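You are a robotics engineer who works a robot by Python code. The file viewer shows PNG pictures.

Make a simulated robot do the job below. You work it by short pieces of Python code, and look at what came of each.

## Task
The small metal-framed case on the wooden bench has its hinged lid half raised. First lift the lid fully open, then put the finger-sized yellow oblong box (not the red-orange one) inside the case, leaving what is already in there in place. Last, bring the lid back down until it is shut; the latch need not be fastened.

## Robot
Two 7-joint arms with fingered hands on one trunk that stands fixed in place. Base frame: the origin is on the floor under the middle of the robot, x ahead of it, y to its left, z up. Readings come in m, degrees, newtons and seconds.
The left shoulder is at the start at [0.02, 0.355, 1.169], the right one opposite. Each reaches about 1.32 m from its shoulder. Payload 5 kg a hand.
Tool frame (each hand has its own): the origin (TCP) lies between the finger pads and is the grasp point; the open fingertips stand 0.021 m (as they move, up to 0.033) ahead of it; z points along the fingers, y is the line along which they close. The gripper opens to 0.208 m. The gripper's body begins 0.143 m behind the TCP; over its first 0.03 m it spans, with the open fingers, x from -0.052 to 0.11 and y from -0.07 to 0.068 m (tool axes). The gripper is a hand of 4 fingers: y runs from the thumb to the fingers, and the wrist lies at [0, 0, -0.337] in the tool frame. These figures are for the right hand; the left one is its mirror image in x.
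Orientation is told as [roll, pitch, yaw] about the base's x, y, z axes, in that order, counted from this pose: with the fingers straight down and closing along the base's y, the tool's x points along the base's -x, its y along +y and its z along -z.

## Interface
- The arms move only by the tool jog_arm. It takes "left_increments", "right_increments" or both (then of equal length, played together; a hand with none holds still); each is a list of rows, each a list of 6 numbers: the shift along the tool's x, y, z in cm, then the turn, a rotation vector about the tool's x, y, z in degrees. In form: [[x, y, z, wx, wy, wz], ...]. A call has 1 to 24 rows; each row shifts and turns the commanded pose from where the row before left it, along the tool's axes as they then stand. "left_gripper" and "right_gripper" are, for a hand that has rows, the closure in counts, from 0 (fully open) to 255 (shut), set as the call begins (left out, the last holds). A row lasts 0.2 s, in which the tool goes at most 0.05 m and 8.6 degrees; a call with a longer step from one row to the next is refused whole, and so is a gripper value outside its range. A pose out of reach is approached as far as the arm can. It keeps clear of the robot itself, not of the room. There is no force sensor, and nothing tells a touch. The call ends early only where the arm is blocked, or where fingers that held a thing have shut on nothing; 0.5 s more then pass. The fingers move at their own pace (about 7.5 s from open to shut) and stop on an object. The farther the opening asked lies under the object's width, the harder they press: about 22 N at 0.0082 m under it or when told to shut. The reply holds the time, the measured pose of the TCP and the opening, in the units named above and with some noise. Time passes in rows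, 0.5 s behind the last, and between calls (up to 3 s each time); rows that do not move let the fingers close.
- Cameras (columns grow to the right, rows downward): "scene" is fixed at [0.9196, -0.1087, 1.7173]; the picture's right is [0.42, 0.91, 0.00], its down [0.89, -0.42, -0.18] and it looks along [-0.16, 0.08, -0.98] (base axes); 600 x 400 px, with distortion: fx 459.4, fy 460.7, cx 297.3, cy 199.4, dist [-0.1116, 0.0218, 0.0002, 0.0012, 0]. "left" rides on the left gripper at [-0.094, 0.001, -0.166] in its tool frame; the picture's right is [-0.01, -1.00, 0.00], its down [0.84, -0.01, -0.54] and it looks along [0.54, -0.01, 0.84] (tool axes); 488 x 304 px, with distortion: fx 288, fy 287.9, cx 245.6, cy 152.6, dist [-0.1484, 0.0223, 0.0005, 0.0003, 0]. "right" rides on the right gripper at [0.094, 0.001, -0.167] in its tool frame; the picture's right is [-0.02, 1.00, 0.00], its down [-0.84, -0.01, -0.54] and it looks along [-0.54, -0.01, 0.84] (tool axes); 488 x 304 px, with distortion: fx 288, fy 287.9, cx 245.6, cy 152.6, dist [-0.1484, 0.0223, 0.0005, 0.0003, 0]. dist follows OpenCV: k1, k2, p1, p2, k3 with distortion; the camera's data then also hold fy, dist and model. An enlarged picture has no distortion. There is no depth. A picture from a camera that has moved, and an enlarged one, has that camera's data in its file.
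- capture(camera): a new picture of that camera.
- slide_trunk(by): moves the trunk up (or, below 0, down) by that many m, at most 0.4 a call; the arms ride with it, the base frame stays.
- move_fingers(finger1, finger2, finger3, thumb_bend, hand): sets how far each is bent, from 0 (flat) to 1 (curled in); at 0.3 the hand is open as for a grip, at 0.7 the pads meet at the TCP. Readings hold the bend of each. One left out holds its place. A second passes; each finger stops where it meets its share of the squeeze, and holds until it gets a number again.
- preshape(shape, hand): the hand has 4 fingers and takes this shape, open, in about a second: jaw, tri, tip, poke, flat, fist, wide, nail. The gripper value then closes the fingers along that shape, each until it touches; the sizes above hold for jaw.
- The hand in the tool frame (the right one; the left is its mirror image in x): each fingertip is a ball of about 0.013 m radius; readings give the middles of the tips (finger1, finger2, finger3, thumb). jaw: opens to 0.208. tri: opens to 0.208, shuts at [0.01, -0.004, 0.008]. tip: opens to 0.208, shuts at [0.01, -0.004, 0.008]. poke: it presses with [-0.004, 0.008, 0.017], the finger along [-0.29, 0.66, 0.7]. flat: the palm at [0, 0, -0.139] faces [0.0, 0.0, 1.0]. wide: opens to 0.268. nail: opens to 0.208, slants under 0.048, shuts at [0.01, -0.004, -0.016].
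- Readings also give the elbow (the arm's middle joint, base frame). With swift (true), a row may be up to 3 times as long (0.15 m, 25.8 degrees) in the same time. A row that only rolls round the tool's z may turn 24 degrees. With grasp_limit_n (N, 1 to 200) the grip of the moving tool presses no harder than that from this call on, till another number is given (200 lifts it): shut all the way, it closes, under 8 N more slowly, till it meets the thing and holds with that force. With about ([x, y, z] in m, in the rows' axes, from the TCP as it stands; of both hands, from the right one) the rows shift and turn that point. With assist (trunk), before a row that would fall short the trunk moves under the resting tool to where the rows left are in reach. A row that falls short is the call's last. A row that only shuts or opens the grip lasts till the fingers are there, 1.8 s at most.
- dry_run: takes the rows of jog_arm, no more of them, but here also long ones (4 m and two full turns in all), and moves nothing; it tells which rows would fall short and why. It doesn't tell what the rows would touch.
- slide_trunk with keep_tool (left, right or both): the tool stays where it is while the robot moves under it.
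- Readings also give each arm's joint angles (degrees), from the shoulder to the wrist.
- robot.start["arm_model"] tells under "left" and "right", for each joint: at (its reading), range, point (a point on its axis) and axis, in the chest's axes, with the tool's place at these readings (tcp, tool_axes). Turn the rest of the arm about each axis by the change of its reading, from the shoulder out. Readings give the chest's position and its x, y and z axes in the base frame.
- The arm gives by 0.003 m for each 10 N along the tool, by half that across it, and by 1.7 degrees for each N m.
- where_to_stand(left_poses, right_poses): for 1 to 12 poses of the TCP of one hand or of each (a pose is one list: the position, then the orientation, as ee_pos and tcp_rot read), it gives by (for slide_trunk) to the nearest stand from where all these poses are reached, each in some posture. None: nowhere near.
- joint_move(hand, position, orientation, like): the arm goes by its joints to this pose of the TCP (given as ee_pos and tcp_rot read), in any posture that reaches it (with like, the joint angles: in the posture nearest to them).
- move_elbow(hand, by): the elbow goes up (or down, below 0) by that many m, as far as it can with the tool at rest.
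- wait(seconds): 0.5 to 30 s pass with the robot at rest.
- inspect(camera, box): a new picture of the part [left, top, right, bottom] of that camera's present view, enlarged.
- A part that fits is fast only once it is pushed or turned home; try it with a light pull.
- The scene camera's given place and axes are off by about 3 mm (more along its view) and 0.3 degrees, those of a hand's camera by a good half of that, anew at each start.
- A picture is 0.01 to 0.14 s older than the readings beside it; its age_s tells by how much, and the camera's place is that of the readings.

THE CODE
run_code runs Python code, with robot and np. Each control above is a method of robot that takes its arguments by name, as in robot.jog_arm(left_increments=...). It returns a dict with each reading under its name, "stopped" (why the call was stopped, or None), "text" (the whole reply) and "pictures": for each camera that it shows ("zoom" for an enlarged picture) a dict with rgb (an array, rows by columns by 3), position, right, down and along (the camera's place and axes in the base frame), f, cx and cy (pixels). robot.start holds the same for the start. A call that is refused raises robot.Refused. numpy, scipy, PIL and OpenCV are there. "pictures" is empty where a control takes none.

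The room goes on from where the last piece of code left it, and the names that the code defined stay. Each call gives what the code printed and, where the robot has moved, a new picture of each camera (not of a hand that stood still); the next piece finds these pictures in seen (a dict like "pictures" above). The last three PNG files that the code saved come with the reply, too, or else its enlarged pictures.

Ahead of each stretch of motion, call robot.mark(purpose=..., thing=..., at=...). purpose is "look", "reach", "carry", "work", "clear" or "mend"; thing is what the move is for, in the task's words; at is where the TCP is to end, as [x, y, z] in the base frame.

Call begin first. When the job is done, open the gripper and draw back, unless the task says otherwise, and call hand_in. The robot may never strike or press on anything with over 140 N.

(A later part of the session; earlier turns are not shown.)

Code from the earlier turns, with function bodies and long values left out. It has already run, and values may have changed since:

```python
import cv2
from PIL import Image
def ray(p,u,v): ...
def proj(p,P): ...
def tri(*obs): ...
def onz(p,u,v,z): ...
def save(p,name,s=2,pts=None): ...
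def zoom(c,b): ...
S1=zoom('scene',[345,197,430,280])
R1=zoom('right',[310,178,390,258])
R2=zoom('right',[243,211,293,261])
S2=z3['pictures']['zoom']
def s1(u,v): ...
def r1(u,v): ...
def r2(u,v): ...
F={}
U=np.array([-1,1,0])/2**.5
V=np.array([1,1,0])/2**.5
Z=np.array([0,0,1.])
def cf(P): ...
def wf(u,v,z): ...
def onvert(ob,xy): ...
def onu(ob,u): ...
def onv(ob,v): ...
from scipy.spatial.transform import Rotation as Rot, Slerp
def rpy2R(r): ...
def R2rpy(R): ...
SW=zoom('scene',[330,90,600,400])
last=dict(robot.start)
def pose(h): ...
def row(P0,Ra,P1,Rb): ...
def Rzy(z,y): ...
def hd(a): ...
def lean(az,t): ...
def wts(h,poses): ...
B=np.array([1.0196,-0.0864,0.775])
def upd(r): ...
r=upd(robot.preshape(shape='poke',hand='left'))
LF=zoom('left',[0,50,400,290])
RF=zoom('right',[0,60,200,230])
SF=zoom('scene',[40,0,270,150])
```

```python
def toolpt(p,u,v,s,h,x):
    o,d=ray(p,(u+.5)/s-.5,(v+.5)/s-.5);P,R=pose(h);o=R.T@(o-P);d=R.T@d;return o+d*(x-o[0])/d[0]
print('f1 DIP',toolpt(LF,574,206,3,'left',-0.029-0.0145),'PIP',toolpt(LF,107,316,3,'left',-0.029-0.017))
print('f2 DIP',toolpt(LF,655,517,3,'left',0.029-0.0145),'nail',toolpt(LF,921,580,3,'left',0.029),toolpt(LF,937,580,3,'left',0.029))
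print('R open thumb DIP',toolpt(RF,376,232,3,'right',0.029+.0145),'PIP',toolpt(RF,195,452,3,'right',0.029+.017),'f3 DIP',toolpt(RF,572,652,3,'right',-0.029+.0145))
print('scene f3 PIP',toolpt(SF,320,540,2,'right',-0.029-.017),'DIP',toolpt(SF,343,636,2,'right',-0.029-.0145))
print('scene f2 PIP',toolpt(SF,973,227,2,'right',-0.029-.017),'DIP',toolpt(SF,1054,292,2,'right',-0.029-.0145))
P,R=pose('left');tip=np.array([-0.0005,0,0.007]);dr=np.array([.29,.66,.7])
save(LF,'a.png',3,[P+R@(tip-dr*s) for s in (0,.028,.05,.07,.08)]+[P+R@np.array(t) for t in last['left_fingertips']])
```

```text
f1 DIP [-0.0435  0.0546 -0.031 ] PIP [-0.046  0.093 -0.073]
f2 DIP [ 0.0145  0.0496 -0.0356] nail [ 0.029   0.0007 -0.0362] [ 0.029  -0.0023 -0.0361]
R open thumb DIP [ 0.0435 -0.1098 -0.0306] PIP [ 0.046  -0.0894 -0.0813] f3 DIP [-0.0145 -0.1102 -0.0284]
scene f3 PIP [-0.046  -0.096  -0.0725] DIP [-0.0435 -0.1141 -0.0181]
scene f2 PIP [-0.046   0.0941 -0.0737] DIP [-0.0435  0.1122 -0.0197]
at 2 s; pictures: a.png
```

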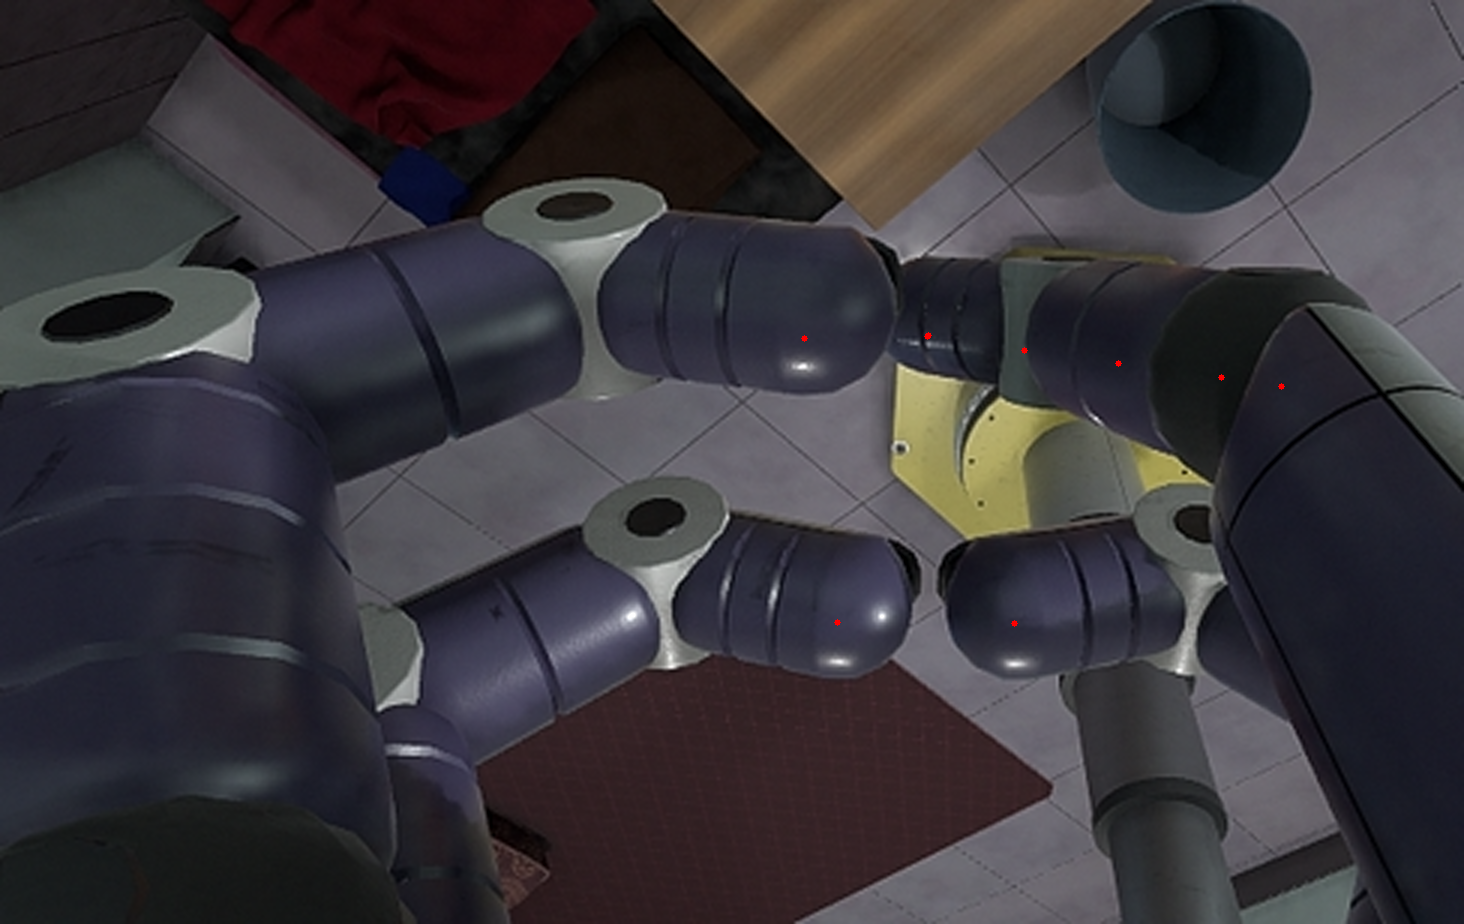

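```python
HV,HZ=0.080,0.785
def lidax(th):
    c,s=np.cos(np.radians(th)),np.sin(np.radians(th));return -V*c+Z*s, V*s+Z*c
def lp(th,u,a,h):
    A,N=lidax(th);return wf(u,HV,HZ)+a*A+h*N
def tolid(th,P):
    A,N=lidax(th);Q=np.array(P)-wf(0,HV,HZ);return np.stack([Q@U,Q@A,Q@N],-1)
def wire(p,name,s,th,extra=[]):
    im=cv2.resize(p['rgb'],None,fx=s,fy=s,interpolation=cv2.INTER_CUBIC)
    import itertools
    for fn,rg,col in [(lambda *a:lp(th,*a),[(-.0615,.0615),(0,.08),(0,.038)],(255,0,0)),(wf,[(-.0615,.0615),(0,.08),(.753,.785)],(0,255,0))]:
        C=list(itertools.product(*rg))
        for a,b in itertools.combinations(C,2):
            if sum(x!=y for x,y in zip(a,b))==1:
                q=(proj(p,np.array([fn(*a),fn(*b)]))+.5)*s
                cv2.line(im,tuple(q[0].astype(int)),tuple(q[1].astype(int)),col,1,cv2.LINE_AA)
    for e in extra:
        q=(proj(p,e)[0]+.5)*s;cv2.circle(im,tuple(q.astype(int)),3,(0,255,255),-1)
    Image.fromarray(im).save(name)
wire(S1,'a.png',2,48);wire(R1,'b.png',3,48)
for n in ('lidrivA','plateA','plateA0','capA'):print(n,tolid(48,F[n]))
for a,b in [((535,262),(800,645)),((507,342),(722,688))]:
    q=tri(s1(*a),r1(*b));print('latch',tolid(48,q[0]),q[1])
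```

```text
lidrivA [0.0453 0.0794 0.0041]
plateA [0.0138 0.08   0.016 ]
plateA0 [0.0143 0.0798 0.0019]
capA [0.0549 0.0731 0.0332]
latch [0.0073 0.1063 0.0156] [0.0001, 0.0001]
latch [-0.0093  0.1066  0.0157] [0.0003, 0.0003]
at 2 s; pictures: a.png, b.png
```

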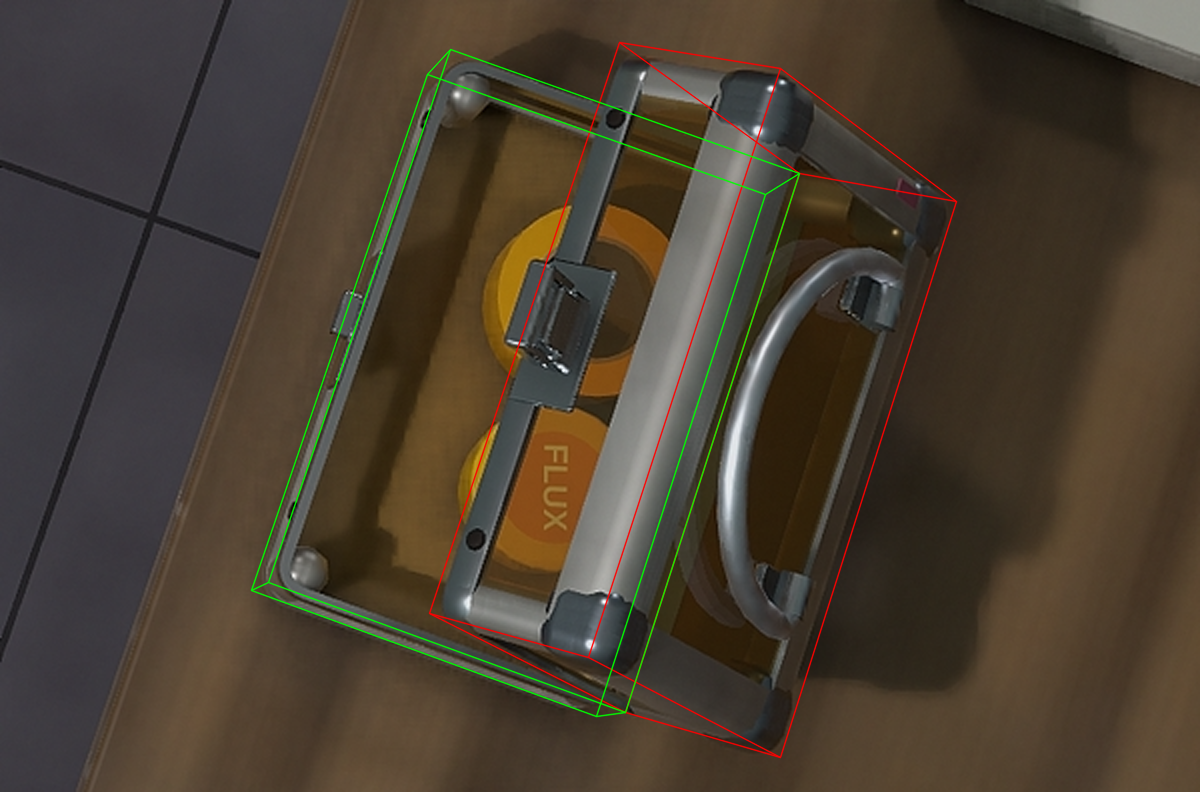

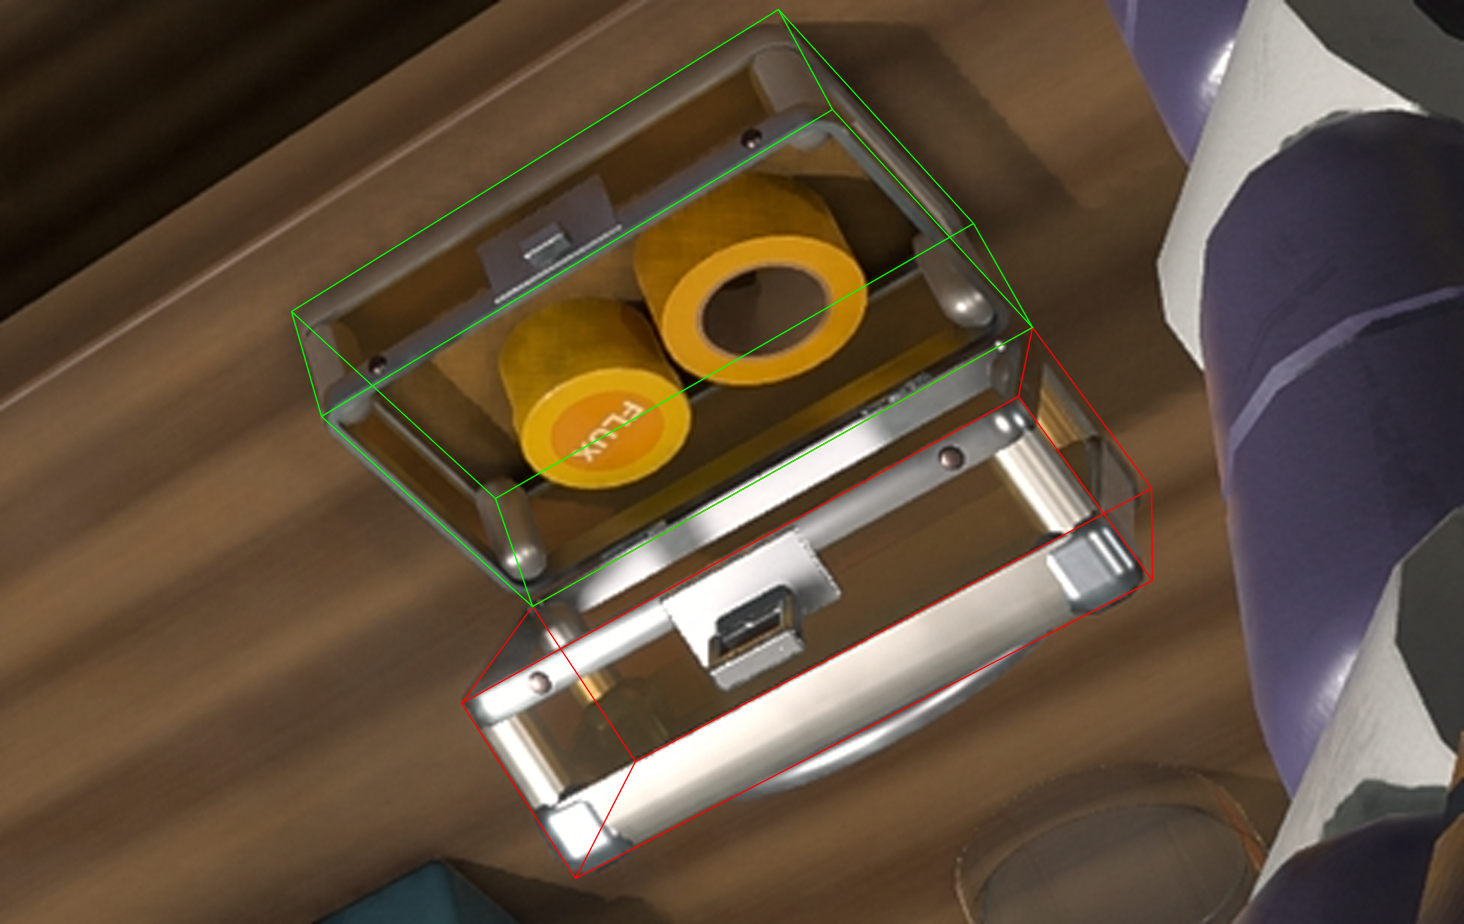

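```python
robot.mark(purpose='reach',thing='yellow oblong box',at=[1.02,-0.086,0.76])
r=upd(robot.preshape(shape='nail',hand='right'));print({k:v for k,v in r.items() if k.startswith('right')})
SF=zoom('scene',[30,0,290,170]);save(SF,'c.png',2)
```

```text
{'right_ee_pos': [0.5477, -0.1575, 1.0916], 'right_tcp_rot': [0.0, 0.0, 2.7], 'right_width': 0.2079, 'right_shape': 'nail', 'right_bend': [0.3, 0.3, 0.3, 0.3], 'right_fingertips': [[0.0289, 0.1156, 0.009], [-0.0288, 0.1162, 0.0089], [-0.0282, -0.1161, 0.0089], [0.0286, -0.1167, 0.0078]], 'right_joint angles': [121.0, 33.5, -95.7, 110.4, -61.9, 92.0, 163.4], 'right_elbow': [0.4052, -0.6025, 1.3959]}
at 2 s; pictures: scene, c.png
```

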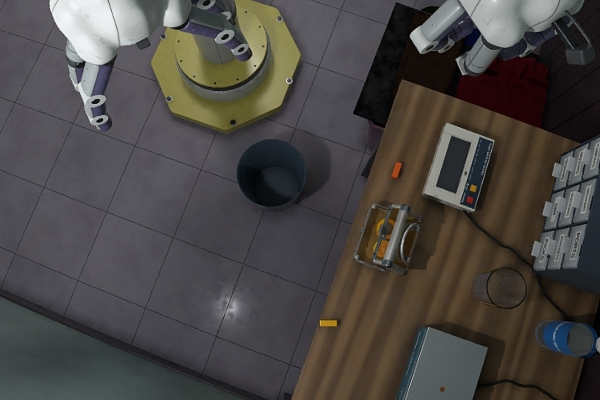

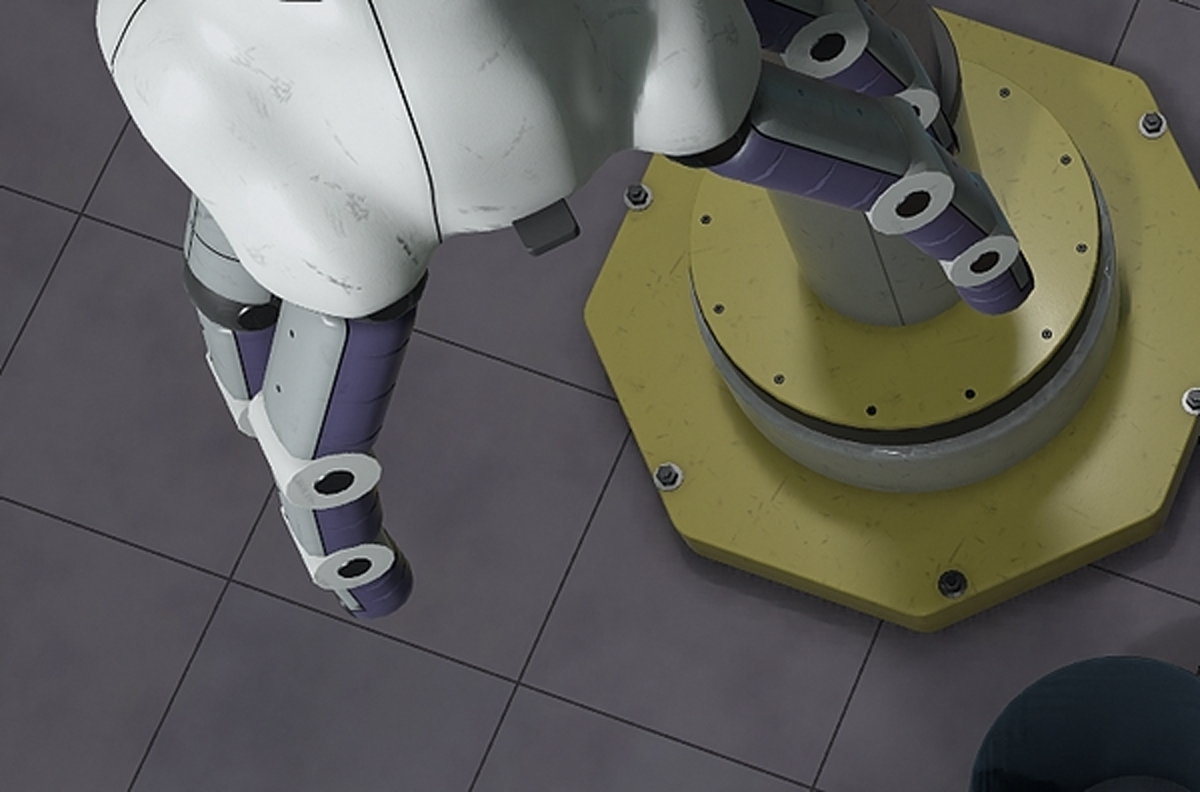

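```python
from scipy.interpolate import PchipInterpolator, CubicSpline
def rows_of(h,poses,start=None):
    P,R=start or pose(h);out=[]
    for P1,R1_ in poses:
        out.append([float(x) for x in row(P,R,P1,R1_)]);P,R=P1,R1_
    return out
def ease(n):
    t=np.arange(1,n+1)/n;return 0.35*t+0.65*(3*t*t-2*t**3)
def path(h,wps,n,start=None):
    W=[start or pose(h)]+list(wps)
    d=[0]
    for (Pa,Ra),(Pb,Rb) in zip(W,W[1:]):
        d.append(d[-1]+max(np.linalg.norm(Pb-Pa)/0.05,np.degrees(Rot.from_matrix(Ra.T@Rb).magnitude())/8.6,1e-3))
    d=np.array(d)/d[-1]
    sp=PchipInterpolator(d,np.array([w[0] for w in W]));sl=Slerp(d,Rot.from_matrix([w[1] for w in W]))
    return [(sp(s),sl(min(s,1)).as_matrix()) for s in ease(n)]
def mx(rows):
    a=np.array(rows);return np.linalg.norm(a[:,:3],axis=1).max().round(2),np.linalg.norm(a[:,3:],axis=1).max().round(2)
def show(h):
    print('t',last['time'],'stopped',last['stopped'],{k[len(h)+1:]:v for k,v in last.items() if k.startswith(h)},'chest',last['chest position'])
    P,R=pose(h);print('tips in case frame',[cf(P+R@np.array(t)) for t in last[h+'_fingertips']])
def go(h,poses,grip=None,**kw):
    rows=rows_of(h,poses);a={h+'_increments':rows}
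    if grip is not None:a[h+'_gripper']=int(grip)
    r=upd(robot.jog_arm(**a,**kw));show(h);print('err mm',(pose(h)[0]-poses[-1][0])*1000);return r
def dry(h,poses): return robot.dry_run(**{h+'_increments':rows_of(h,poses)})['text']
pre=(lp(48,0,0.165,-0.008),Rzy(lean(45,45),U))
pp=path('right',[pre],22);print(mx(rows_of('right',pp)),dry('right',pp))
print(dry('right',[pre]+[(lp(th,0,0.07,-0.003),Rzy(lean(45,l),U)) for th,l in [(48,45),(70,32),(90,22),(110,20),(125,20)]]))
```

```text
(np.float64(2.44), np.float64(3.67)) every row is in reach
right fingertips at the last pose, as now bent (base frame): [[0.763, 0.103, 0.876], [0.792, 0.132, 0.917], [0.956, -0.032, 0.917], [0.928, -0.062, 0.877]]
every row is in reach
right fingertips at the last pose, as now bent (base frame): [[0.865, 0.205, 0.826], [0.904, 0.243, 0.846], [1.068, 0.079, 0.846], [1.03, 0.039, 0.827]]
at 2 s; pictures: scene
```

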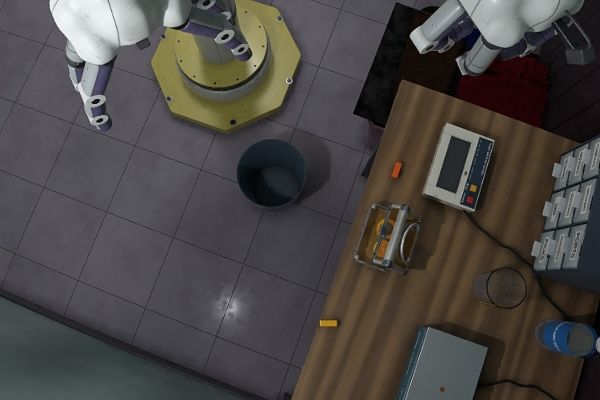

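```python
robot.mark(purpose='reach',thing='lid of the case',at=[float(x) for x in pre[0]])
r=go('right',path('right',[pre],24),grip=200)
RF=zoom('right',[80,20,410,280]);save(RF,'a.png',3)
SF=zoom('scene',[220,100,440,290]);save(SF,'b.png',2)
```

```text
t 7.8 stopped None {'ee_pos': [0.8563, 0.0308, 0.9013], 'tcp_rot': [-0.2, -44.9, 45.1], 'width': 0.0437, 'shape': 'nail', 'bend': [0.66, 0.66, 0.66, 0.52], 'fingertips': [[0.0287, 0.0357, -0.0164], [-0.0291, 0.0348, -0.0163], [-0.0289, -0.0352, -0.0161], [0.0293, -0.0351, -0.0149]], 'joint angles': [96.3, 27.5, -101.2, 97.4, -111.3, 41.7, 127.2], 'elbow': [0.4869, -0.561, 1.2092], "joints allow a turn about the tool's z of": [50.0, -350.0]} chest [0.0011, -0.0002, 1.168]
tips in case frame [array([ 0.0337, -0.0671,  0.8926]), array([ 0.0328, -0.0261,  0.9333]), array([-0.0372, -0.0261,  0.9332]), array([-0.0372, -0.0665,  0.8913])]
err mm [ 2.2438 -0.6557 -0.9659]
at 8 s; pictures: scene, right, a.png, b.png
```

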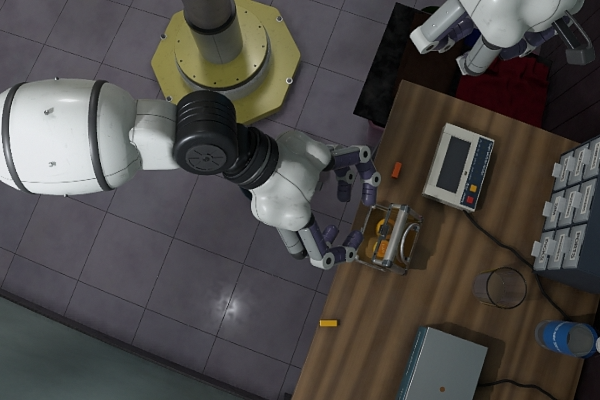

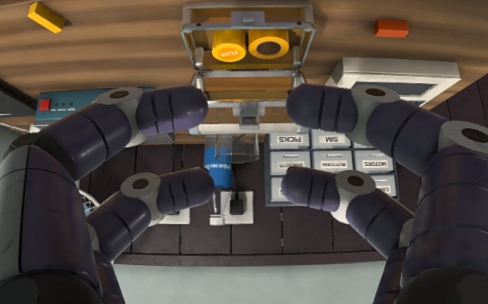

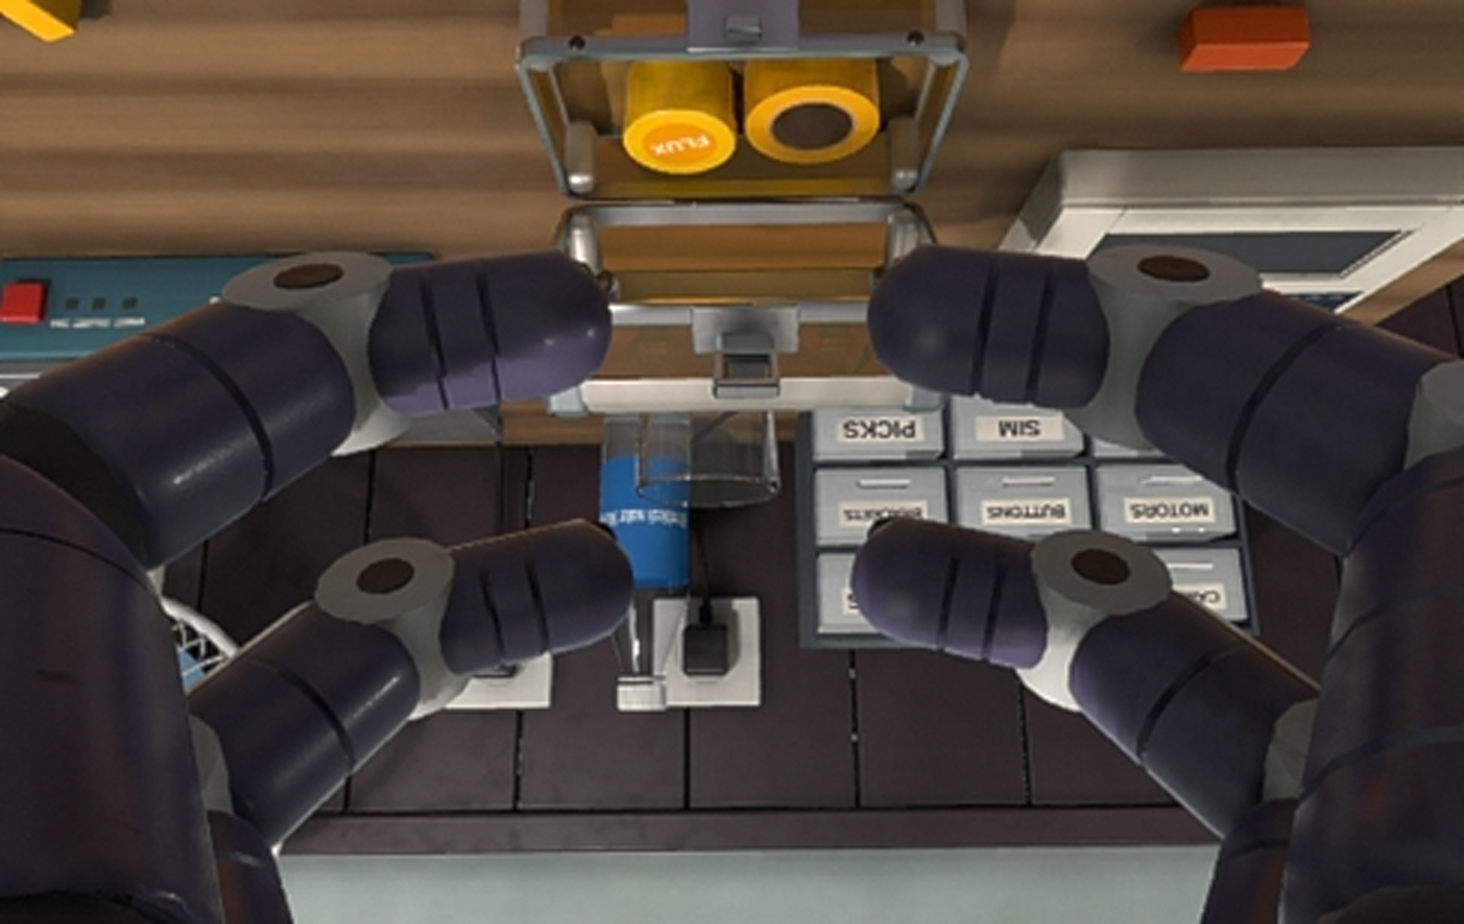

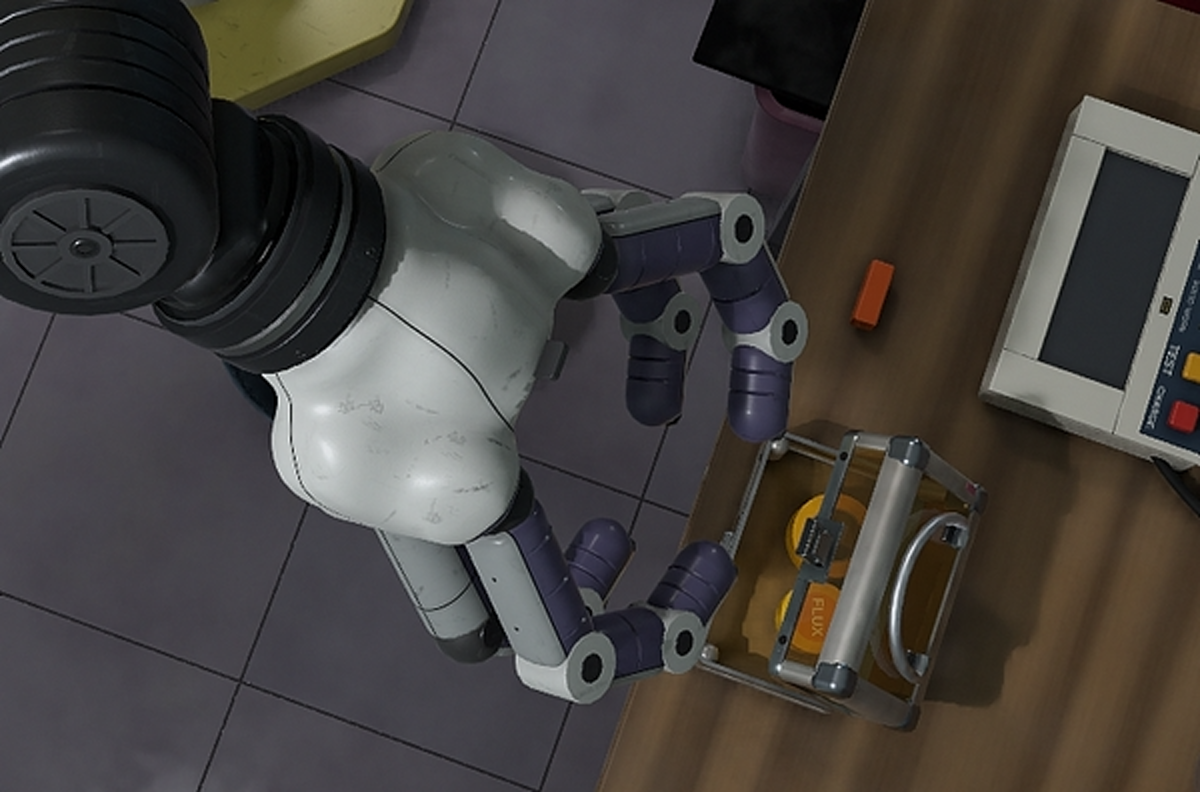

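```python
R3=zoom('right',[165,0,335,140]);wire(R3,'a.png',3,48,[F[n] for n in ('lidrivA','lidrivB','basrivA','basrivB','flux','plateA','plateA0','plateB0')])
R4=zoom('right',[15,0,80,45])
BC=[np.array(p) for p in ([1.0071,-0.0991,0.7666],[1.0214,-0.0689,0.7666],[1.0319,-0.0737,0.7666],[1.0176,-0.104,0.7666],[1.0071,-0.0991,0.754],[1.0214,-0.0689,0.754])]
save(R4,'b.png',2,BC)
P,R=pose('right');save(SF,'c.png',2,[P+R@np.array(t) for t in last['right_fingertips']])
```

```text
at 8 s; pictures: a.png, b.png, c.png
```

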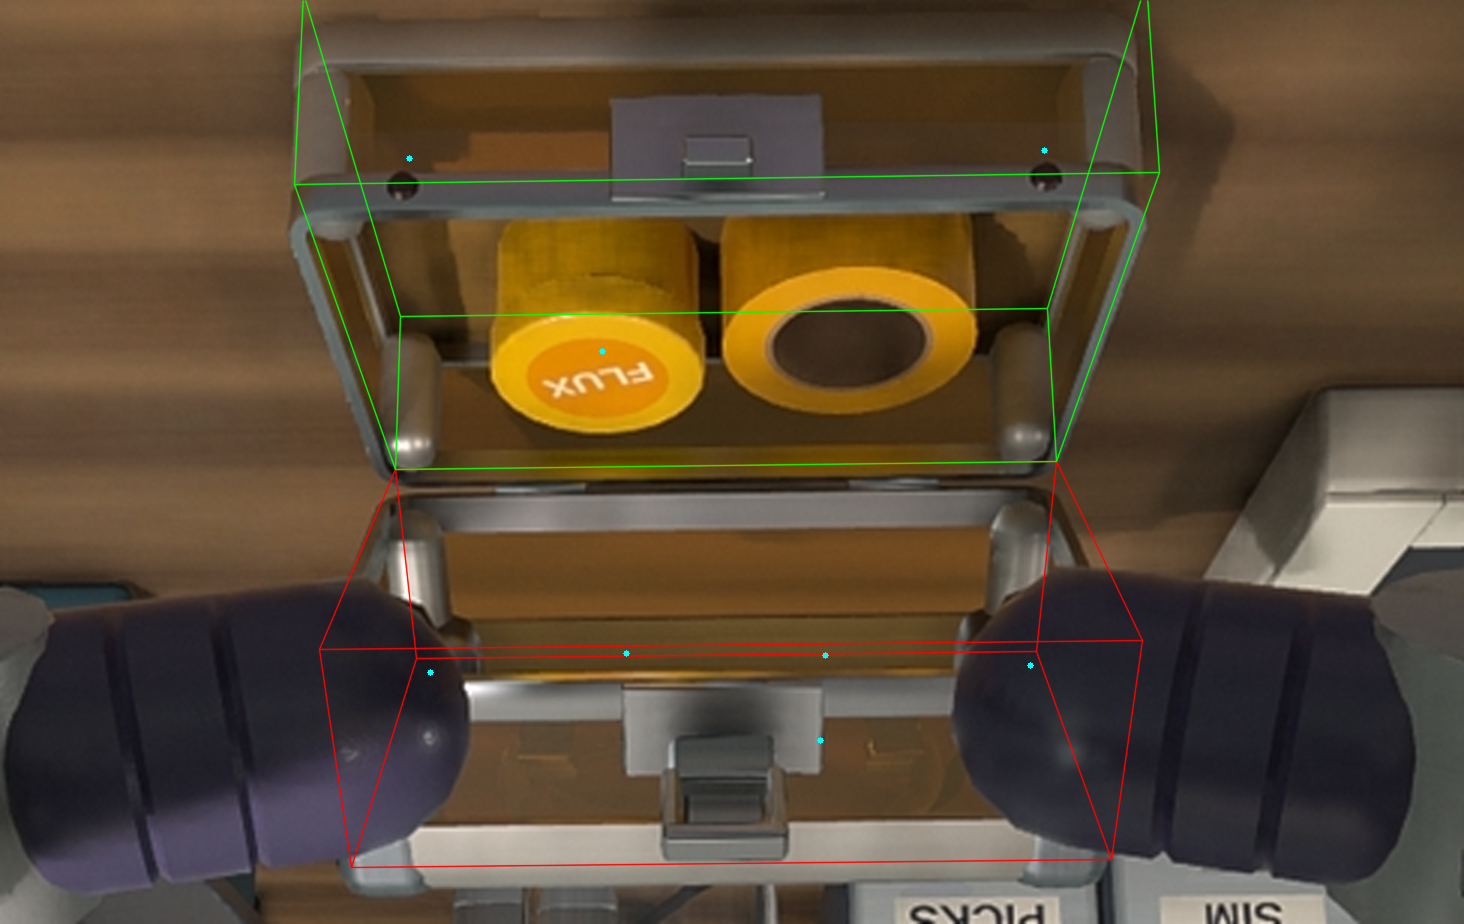

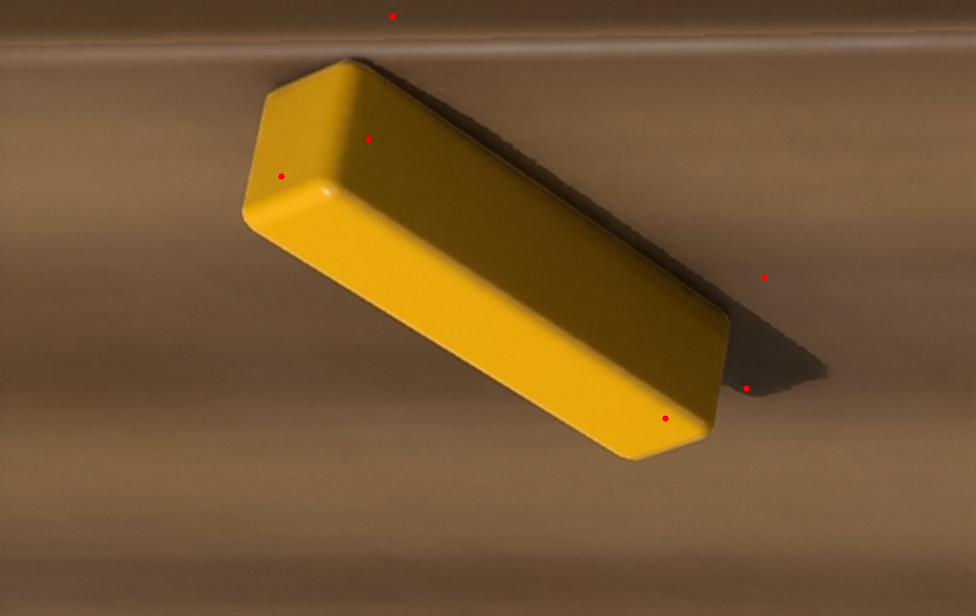

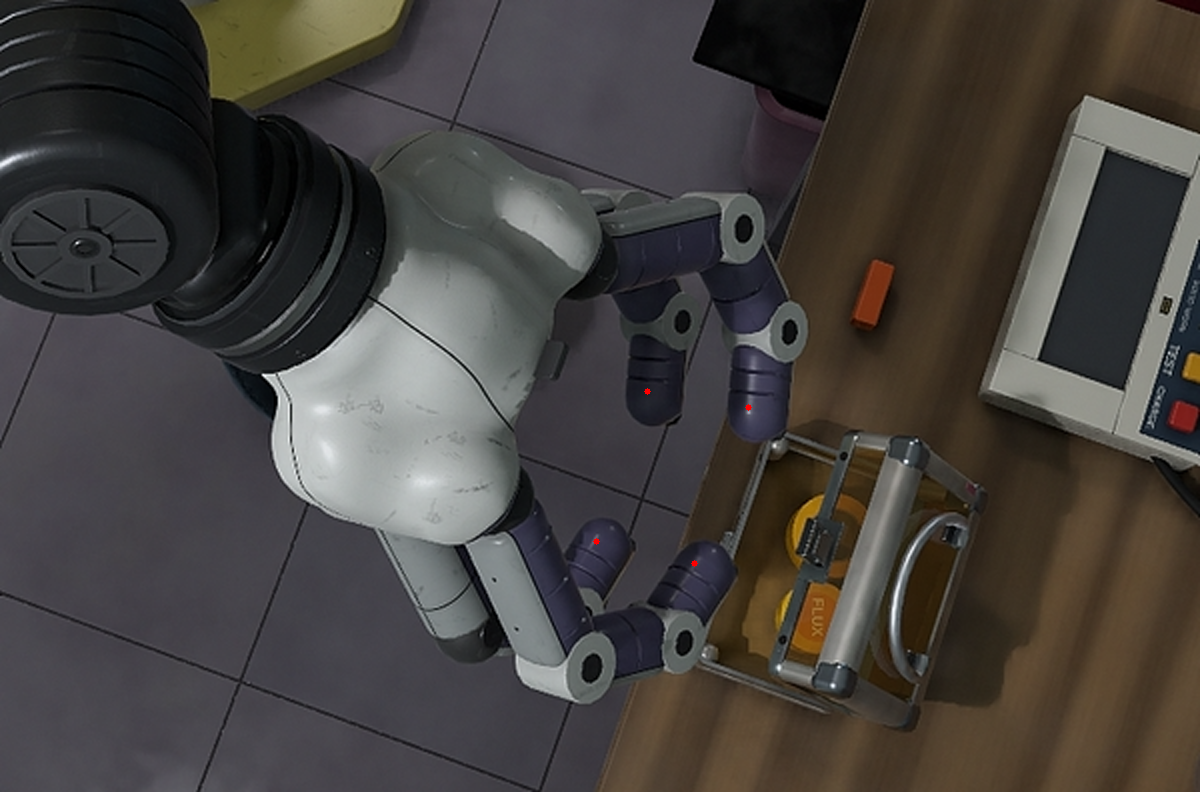

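```python
from scipy.optimize import least_squares
def ob(p,s,u,v,cam,view): return dict(p=p,uv=((u+.5)/s-.5,(v+.5)/s-.5),cam=cam,view=view)
OBS={}
def add(n,*o): OBS.setdefault(n,[]).extend(o)
for n,a,b in [('lidrivA',(615,118),(951,458)),('lidrivB',(475,540),(540,683)),('basrivA',(425,119),(751,139)),('basrivB',(292,511),(378,365)),
  ('flux',(556,487),(607,430)),('plateA',(616,271),(840,596)),('plateA0',(556,260),(800,528)),('plateB0',(510,398),(662,600)),('catch',(345,312),(546,246))]:
    add(n,ob(S1,2,*a,'s',0),ob(R1,3,*b,'r',0))
add('tape',ob(R1,3,766,311,'r',0),ob(R3,3,850,342,'r',1),ob(S1,2,592,300,'s',0))
for n,a in [('basrivA',(1045,177)),('basrivB',(403,185)),('flux',(598,377)),('plateA',(821,772)),('plateA0',(823,685)),('plateB0',(623,687))]: add(n,ob(R3,3,*a,'r',1))
for i,(a,b,c) in enumerate([((223,180),(430,280),(326,189)),((321,180),(565,328),(713,430)),((321,215),(540,360),(634,461)),((223,215),(404,313),(242,219))]):
    add('box%d'%i,ob(S2,1,*a,'s',0),ob(R2,2,*b,'r',0),ob(R4,2,*c,'r',1))
for i,(b,c) in enumerate([((428,234),(350,59)),((562,283),(731,317)),((400,266),(266,95))]): add('boxb%d'%i,ob(R2,2,*b,'r',0),ob(R4,2,*c,'r',1))
P,R=pose('right');tp=[P+R@np.array(t) for t in [[.029,.035,-.016],[-.029,.035,-.016],[-.029,-.035,-.016],[.029,-.035,-.016]]]
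KN=[(tp[i],ob(SF,2,*a,'s',0),.001) for i,a in enumerate([(654,399),(757,413),(703,569),(604,545)])]
KN+=[(tp[i],ob(RF,3,*a,'r',1),.0008) for i,a in enumerate([(941,319),(910,579),(577,581),(541,320)])]
def corr(p,cam,x):
    c={'s':x[0:6],'r':x[6:12]}[cam];M=np.stack([p['right'],p['down'],p['along']],1);q=dict(p)
    q['position']=np.array(p['position'])+M@c[:3];M2=M@Rot.from_rotvec(c[3:]).as_matrix()
    q['right'],q['down'],q['along']=M2.T;return q
def BA(nv):
    names=list(OBS);n0=12+6*nv
    x0=np.concatenate([np.zeros(n0)]+[tri(*[(o['p'],*o['uv']) for o in OBS[n]])[0] for n in names])
    def e(o,X,x):
        q=corr(o['p'],o['cam'],x);oo,d=ray(q,*o['uv'])
        if o['cam']=='r':
            w=x[12+6*o['view']:18+6*o['view']];oo=oo+w[:3];d=d+np.cross(w[3:],d)
        return np.cross(X-oo,d)
    def res(x):
        r=[x[:3]/[.003,.003,.005],x[3:6]/np.radians(.3),x[6:9]/.0018,x[9:12]/np.radians(.18)]
        for i in range(nv): r+=[x[12+6*i:15+6*i]/.0003,x[15+6*i:18+6*i]/np.radians(.05)]
        for i,n in enumerate(names):
            for o in OBS[n]: r.append(e(o,x[n0+3*i:n0+3*i+3],x)/.0004)
        for X,o,s in KN: r.append(e(o,X,x)/s)
        return np.concatenate(r)
    s=least_squares(res,x0,x_scale=1e-3,loss='soft_l1');print('cost',s.cost,'cams',s.x[:12])
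    return s.x,{n:s.x[n0+3*i:n0+3*i+3] for i,n in enumerate(names)}
X,G=BA(2)
for n in G: print(n,G[n],cf(G[n]))
```

```text
cost 7.9535728251044775 cams [-0.0012 -0.0011  0.0019  0.0017 -0.0025  0.0004  0.0006 -0.0008 -0.0004
 -0.0037  0.0001  0.0024]
lidrivA [0.8652 0.1067 0.8538] [0.0453 0.0247 0.8538]
lidrivB [0.9287 0.0433 0.8537] [-0.0444  0.0249  0.8537]
basrivA [0.8442 0.0856 0.7894] [ 0.0453 -0.0051  0.7894]
basrivB [0.9076 0.0224 0.7891] [-0.0442 -0.0049  0.7891]
flux [0.9269 0.0755 0.7874] [-0.0203  0.0463  0.7874]
plateA [0.8931 0.0906 0.8623] [0.0143 0.0331 0.8623]
plateA0 [0.8857 0.0836 0.8525] [0.0145 0.0229 0.8525]
plateB0 [0.9065 0.0627 0.8523] [-0.015   0.0228  0.8523]
catch [0.8743 0.0514 0.7883] [-0.0002 -0.008   0.7883]
tape [0.8942 0.102  0.7846] [0.0215 0.0419 0.7846]
box0 [ 1.0019 -0.1005  0.7751] [-0.1978 -0.0251  0.7751]
box1 [ 1.016  -0.0707  0.7748] [-0.1868  0.0059  0.7748]
box2 [ 1.0263 -0.0754  0.7748] [-0.1973  0.0099  0.7748]
box3 [ 1.0123 -0.1053  0.7746] [-0.2086 -0.0211  0.7746]
boxb0 [ 1.0015 -0.1003  0.7628] [-0.1974 -0.0253  0.7628]
boxb1 [ 1.017  -0.0705  0.7618] [-0.1873  0.0068  0.7618]
boxb2 [ 1.0131 -0.1053  0.7615] [-0.2092 -0.0206  0.7615]
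at 8 s; pictures: none, as the robot has not moved
```

```python
O=(G['basrivA']+G['basrivB'])/2;O[2]=0;HV,HZ=0.0795,0.7925;TZ=0.7615
def wire(p,name,s,th,extra=[],circ=[]):
    im=cv2.resize(p['rgb'],None,fx=s,fy=s,interpolation=cv2.INTER_CUBIC)
    import itertools
    for fn,rg,col in [(lambda *a:lp(th,*a),[(-.061,.061),(0.001,HV),(0,.038)],(255,0,0)),(wf,[(-.061,.061),(0,HV-.001),(TZ,HZ)],(0,255,0))]:
        C=list(itertools.product(*rg))
        for a,b in itertools.combinations(C,2):
            if sum(x!=y for x,y in zip(a,b))==1:
                q=(proj(p,np.array([fn(*a),fn(*b)]))+.5)*s
                cv2.line(im,tuple(q[0].astype(int)),tuple(q[1].astype(int)),col,1,cv2.LINE_AA)
    for e in extra:
        q=(proj(p,e)[0]+.5)*s;cv2.circle(im,tuple(q.astype(int)),3,(0,255,255),-1)
    for e in circ:
        q=(proj(p,e)[0]+.5)*s;cv2.circle(im,tuple(q.astype(int)),int(0.013*p['f']*s/((e-p['position'])@p['along'])),(255,255,0),1)
    Image.fromarray(im).save(name)
def tips(h):
    P,R=pose(h);return [P+R@np.array(t) for t in last[h+'_fingertips']]
wire(corr(R3,'r',X),'a.png',3,47.5,list(G.values()),tips('right'));wire(corr(S1,'s',X),'b.png',2,47.5,list(G.values()))
SG=zoom('scene',[310,165,410,270]);wire(corr(SG,'s',X),'c.png',2,47.5,[],tips('right'))
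def openpose(th,out=0.):
    l=np.interp(th,[40,48,75,90,100,120],[45,42,20,13,11,12]);R=Rzy(lean(45,l),U)
    return lp(th,0,0.077,0)-R@np.array([-0.042,0,-0.023+out]),R
for th in (42,48,60,75,90,100,110,120):
    P,R=openpose(th);print(th,cf(P+R@[-.029,.035,-.016]),cf(P+R@[.029,.035,-.016]),np.linalg.norm(P-R[:,2]*.337-[.02,-.355,1.168]))
print(dry('right',[openpose(t) for t in (42,48,60,75,90,100,110,120)]))
```

```text
42 [0.035  0.0179 0.8299] [ 0.035  -0.0237  0.7895] 0.7495721329309684
48 [0.035  0.023  0.8358] [ 0.035  -0.0201  0.797 ] 0.7592484815272972
60 [0.035  0.0337 0.8463] [ 0.035  -0.0153  0.8154] 0.8003829829443283
75 [0.035  0.0497 0.8559] [ 0.035  -0.0048  0.836 ] 0.8669971793516604
90 [0.035  0.0684 0.8598] [0.035  0.0119 0.8467] 0.9184107309262108
100 [0.035  0.0814 0.859 ] [0.035  0.0245 0.8479] 0.9407788439473425
110 [0.035  0.0945 0.8554] [0.035  0.0377 0.8438] 0.9505401730221626
120 [0.035  0.1067 0.8496] [0.035  0.05   0.8376] 0.9596070860530405
every row is in reach
right fingertips at the last pose, as now bent (base frame): [[0.886, 0.114, 0.839], [0.926, 0.155, 0.851], [0.975, 0.105, 0.851], [0.935, 0.065, 0.838]]
at 8 s; pictures: scene, a.png, b.png, c.png
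```

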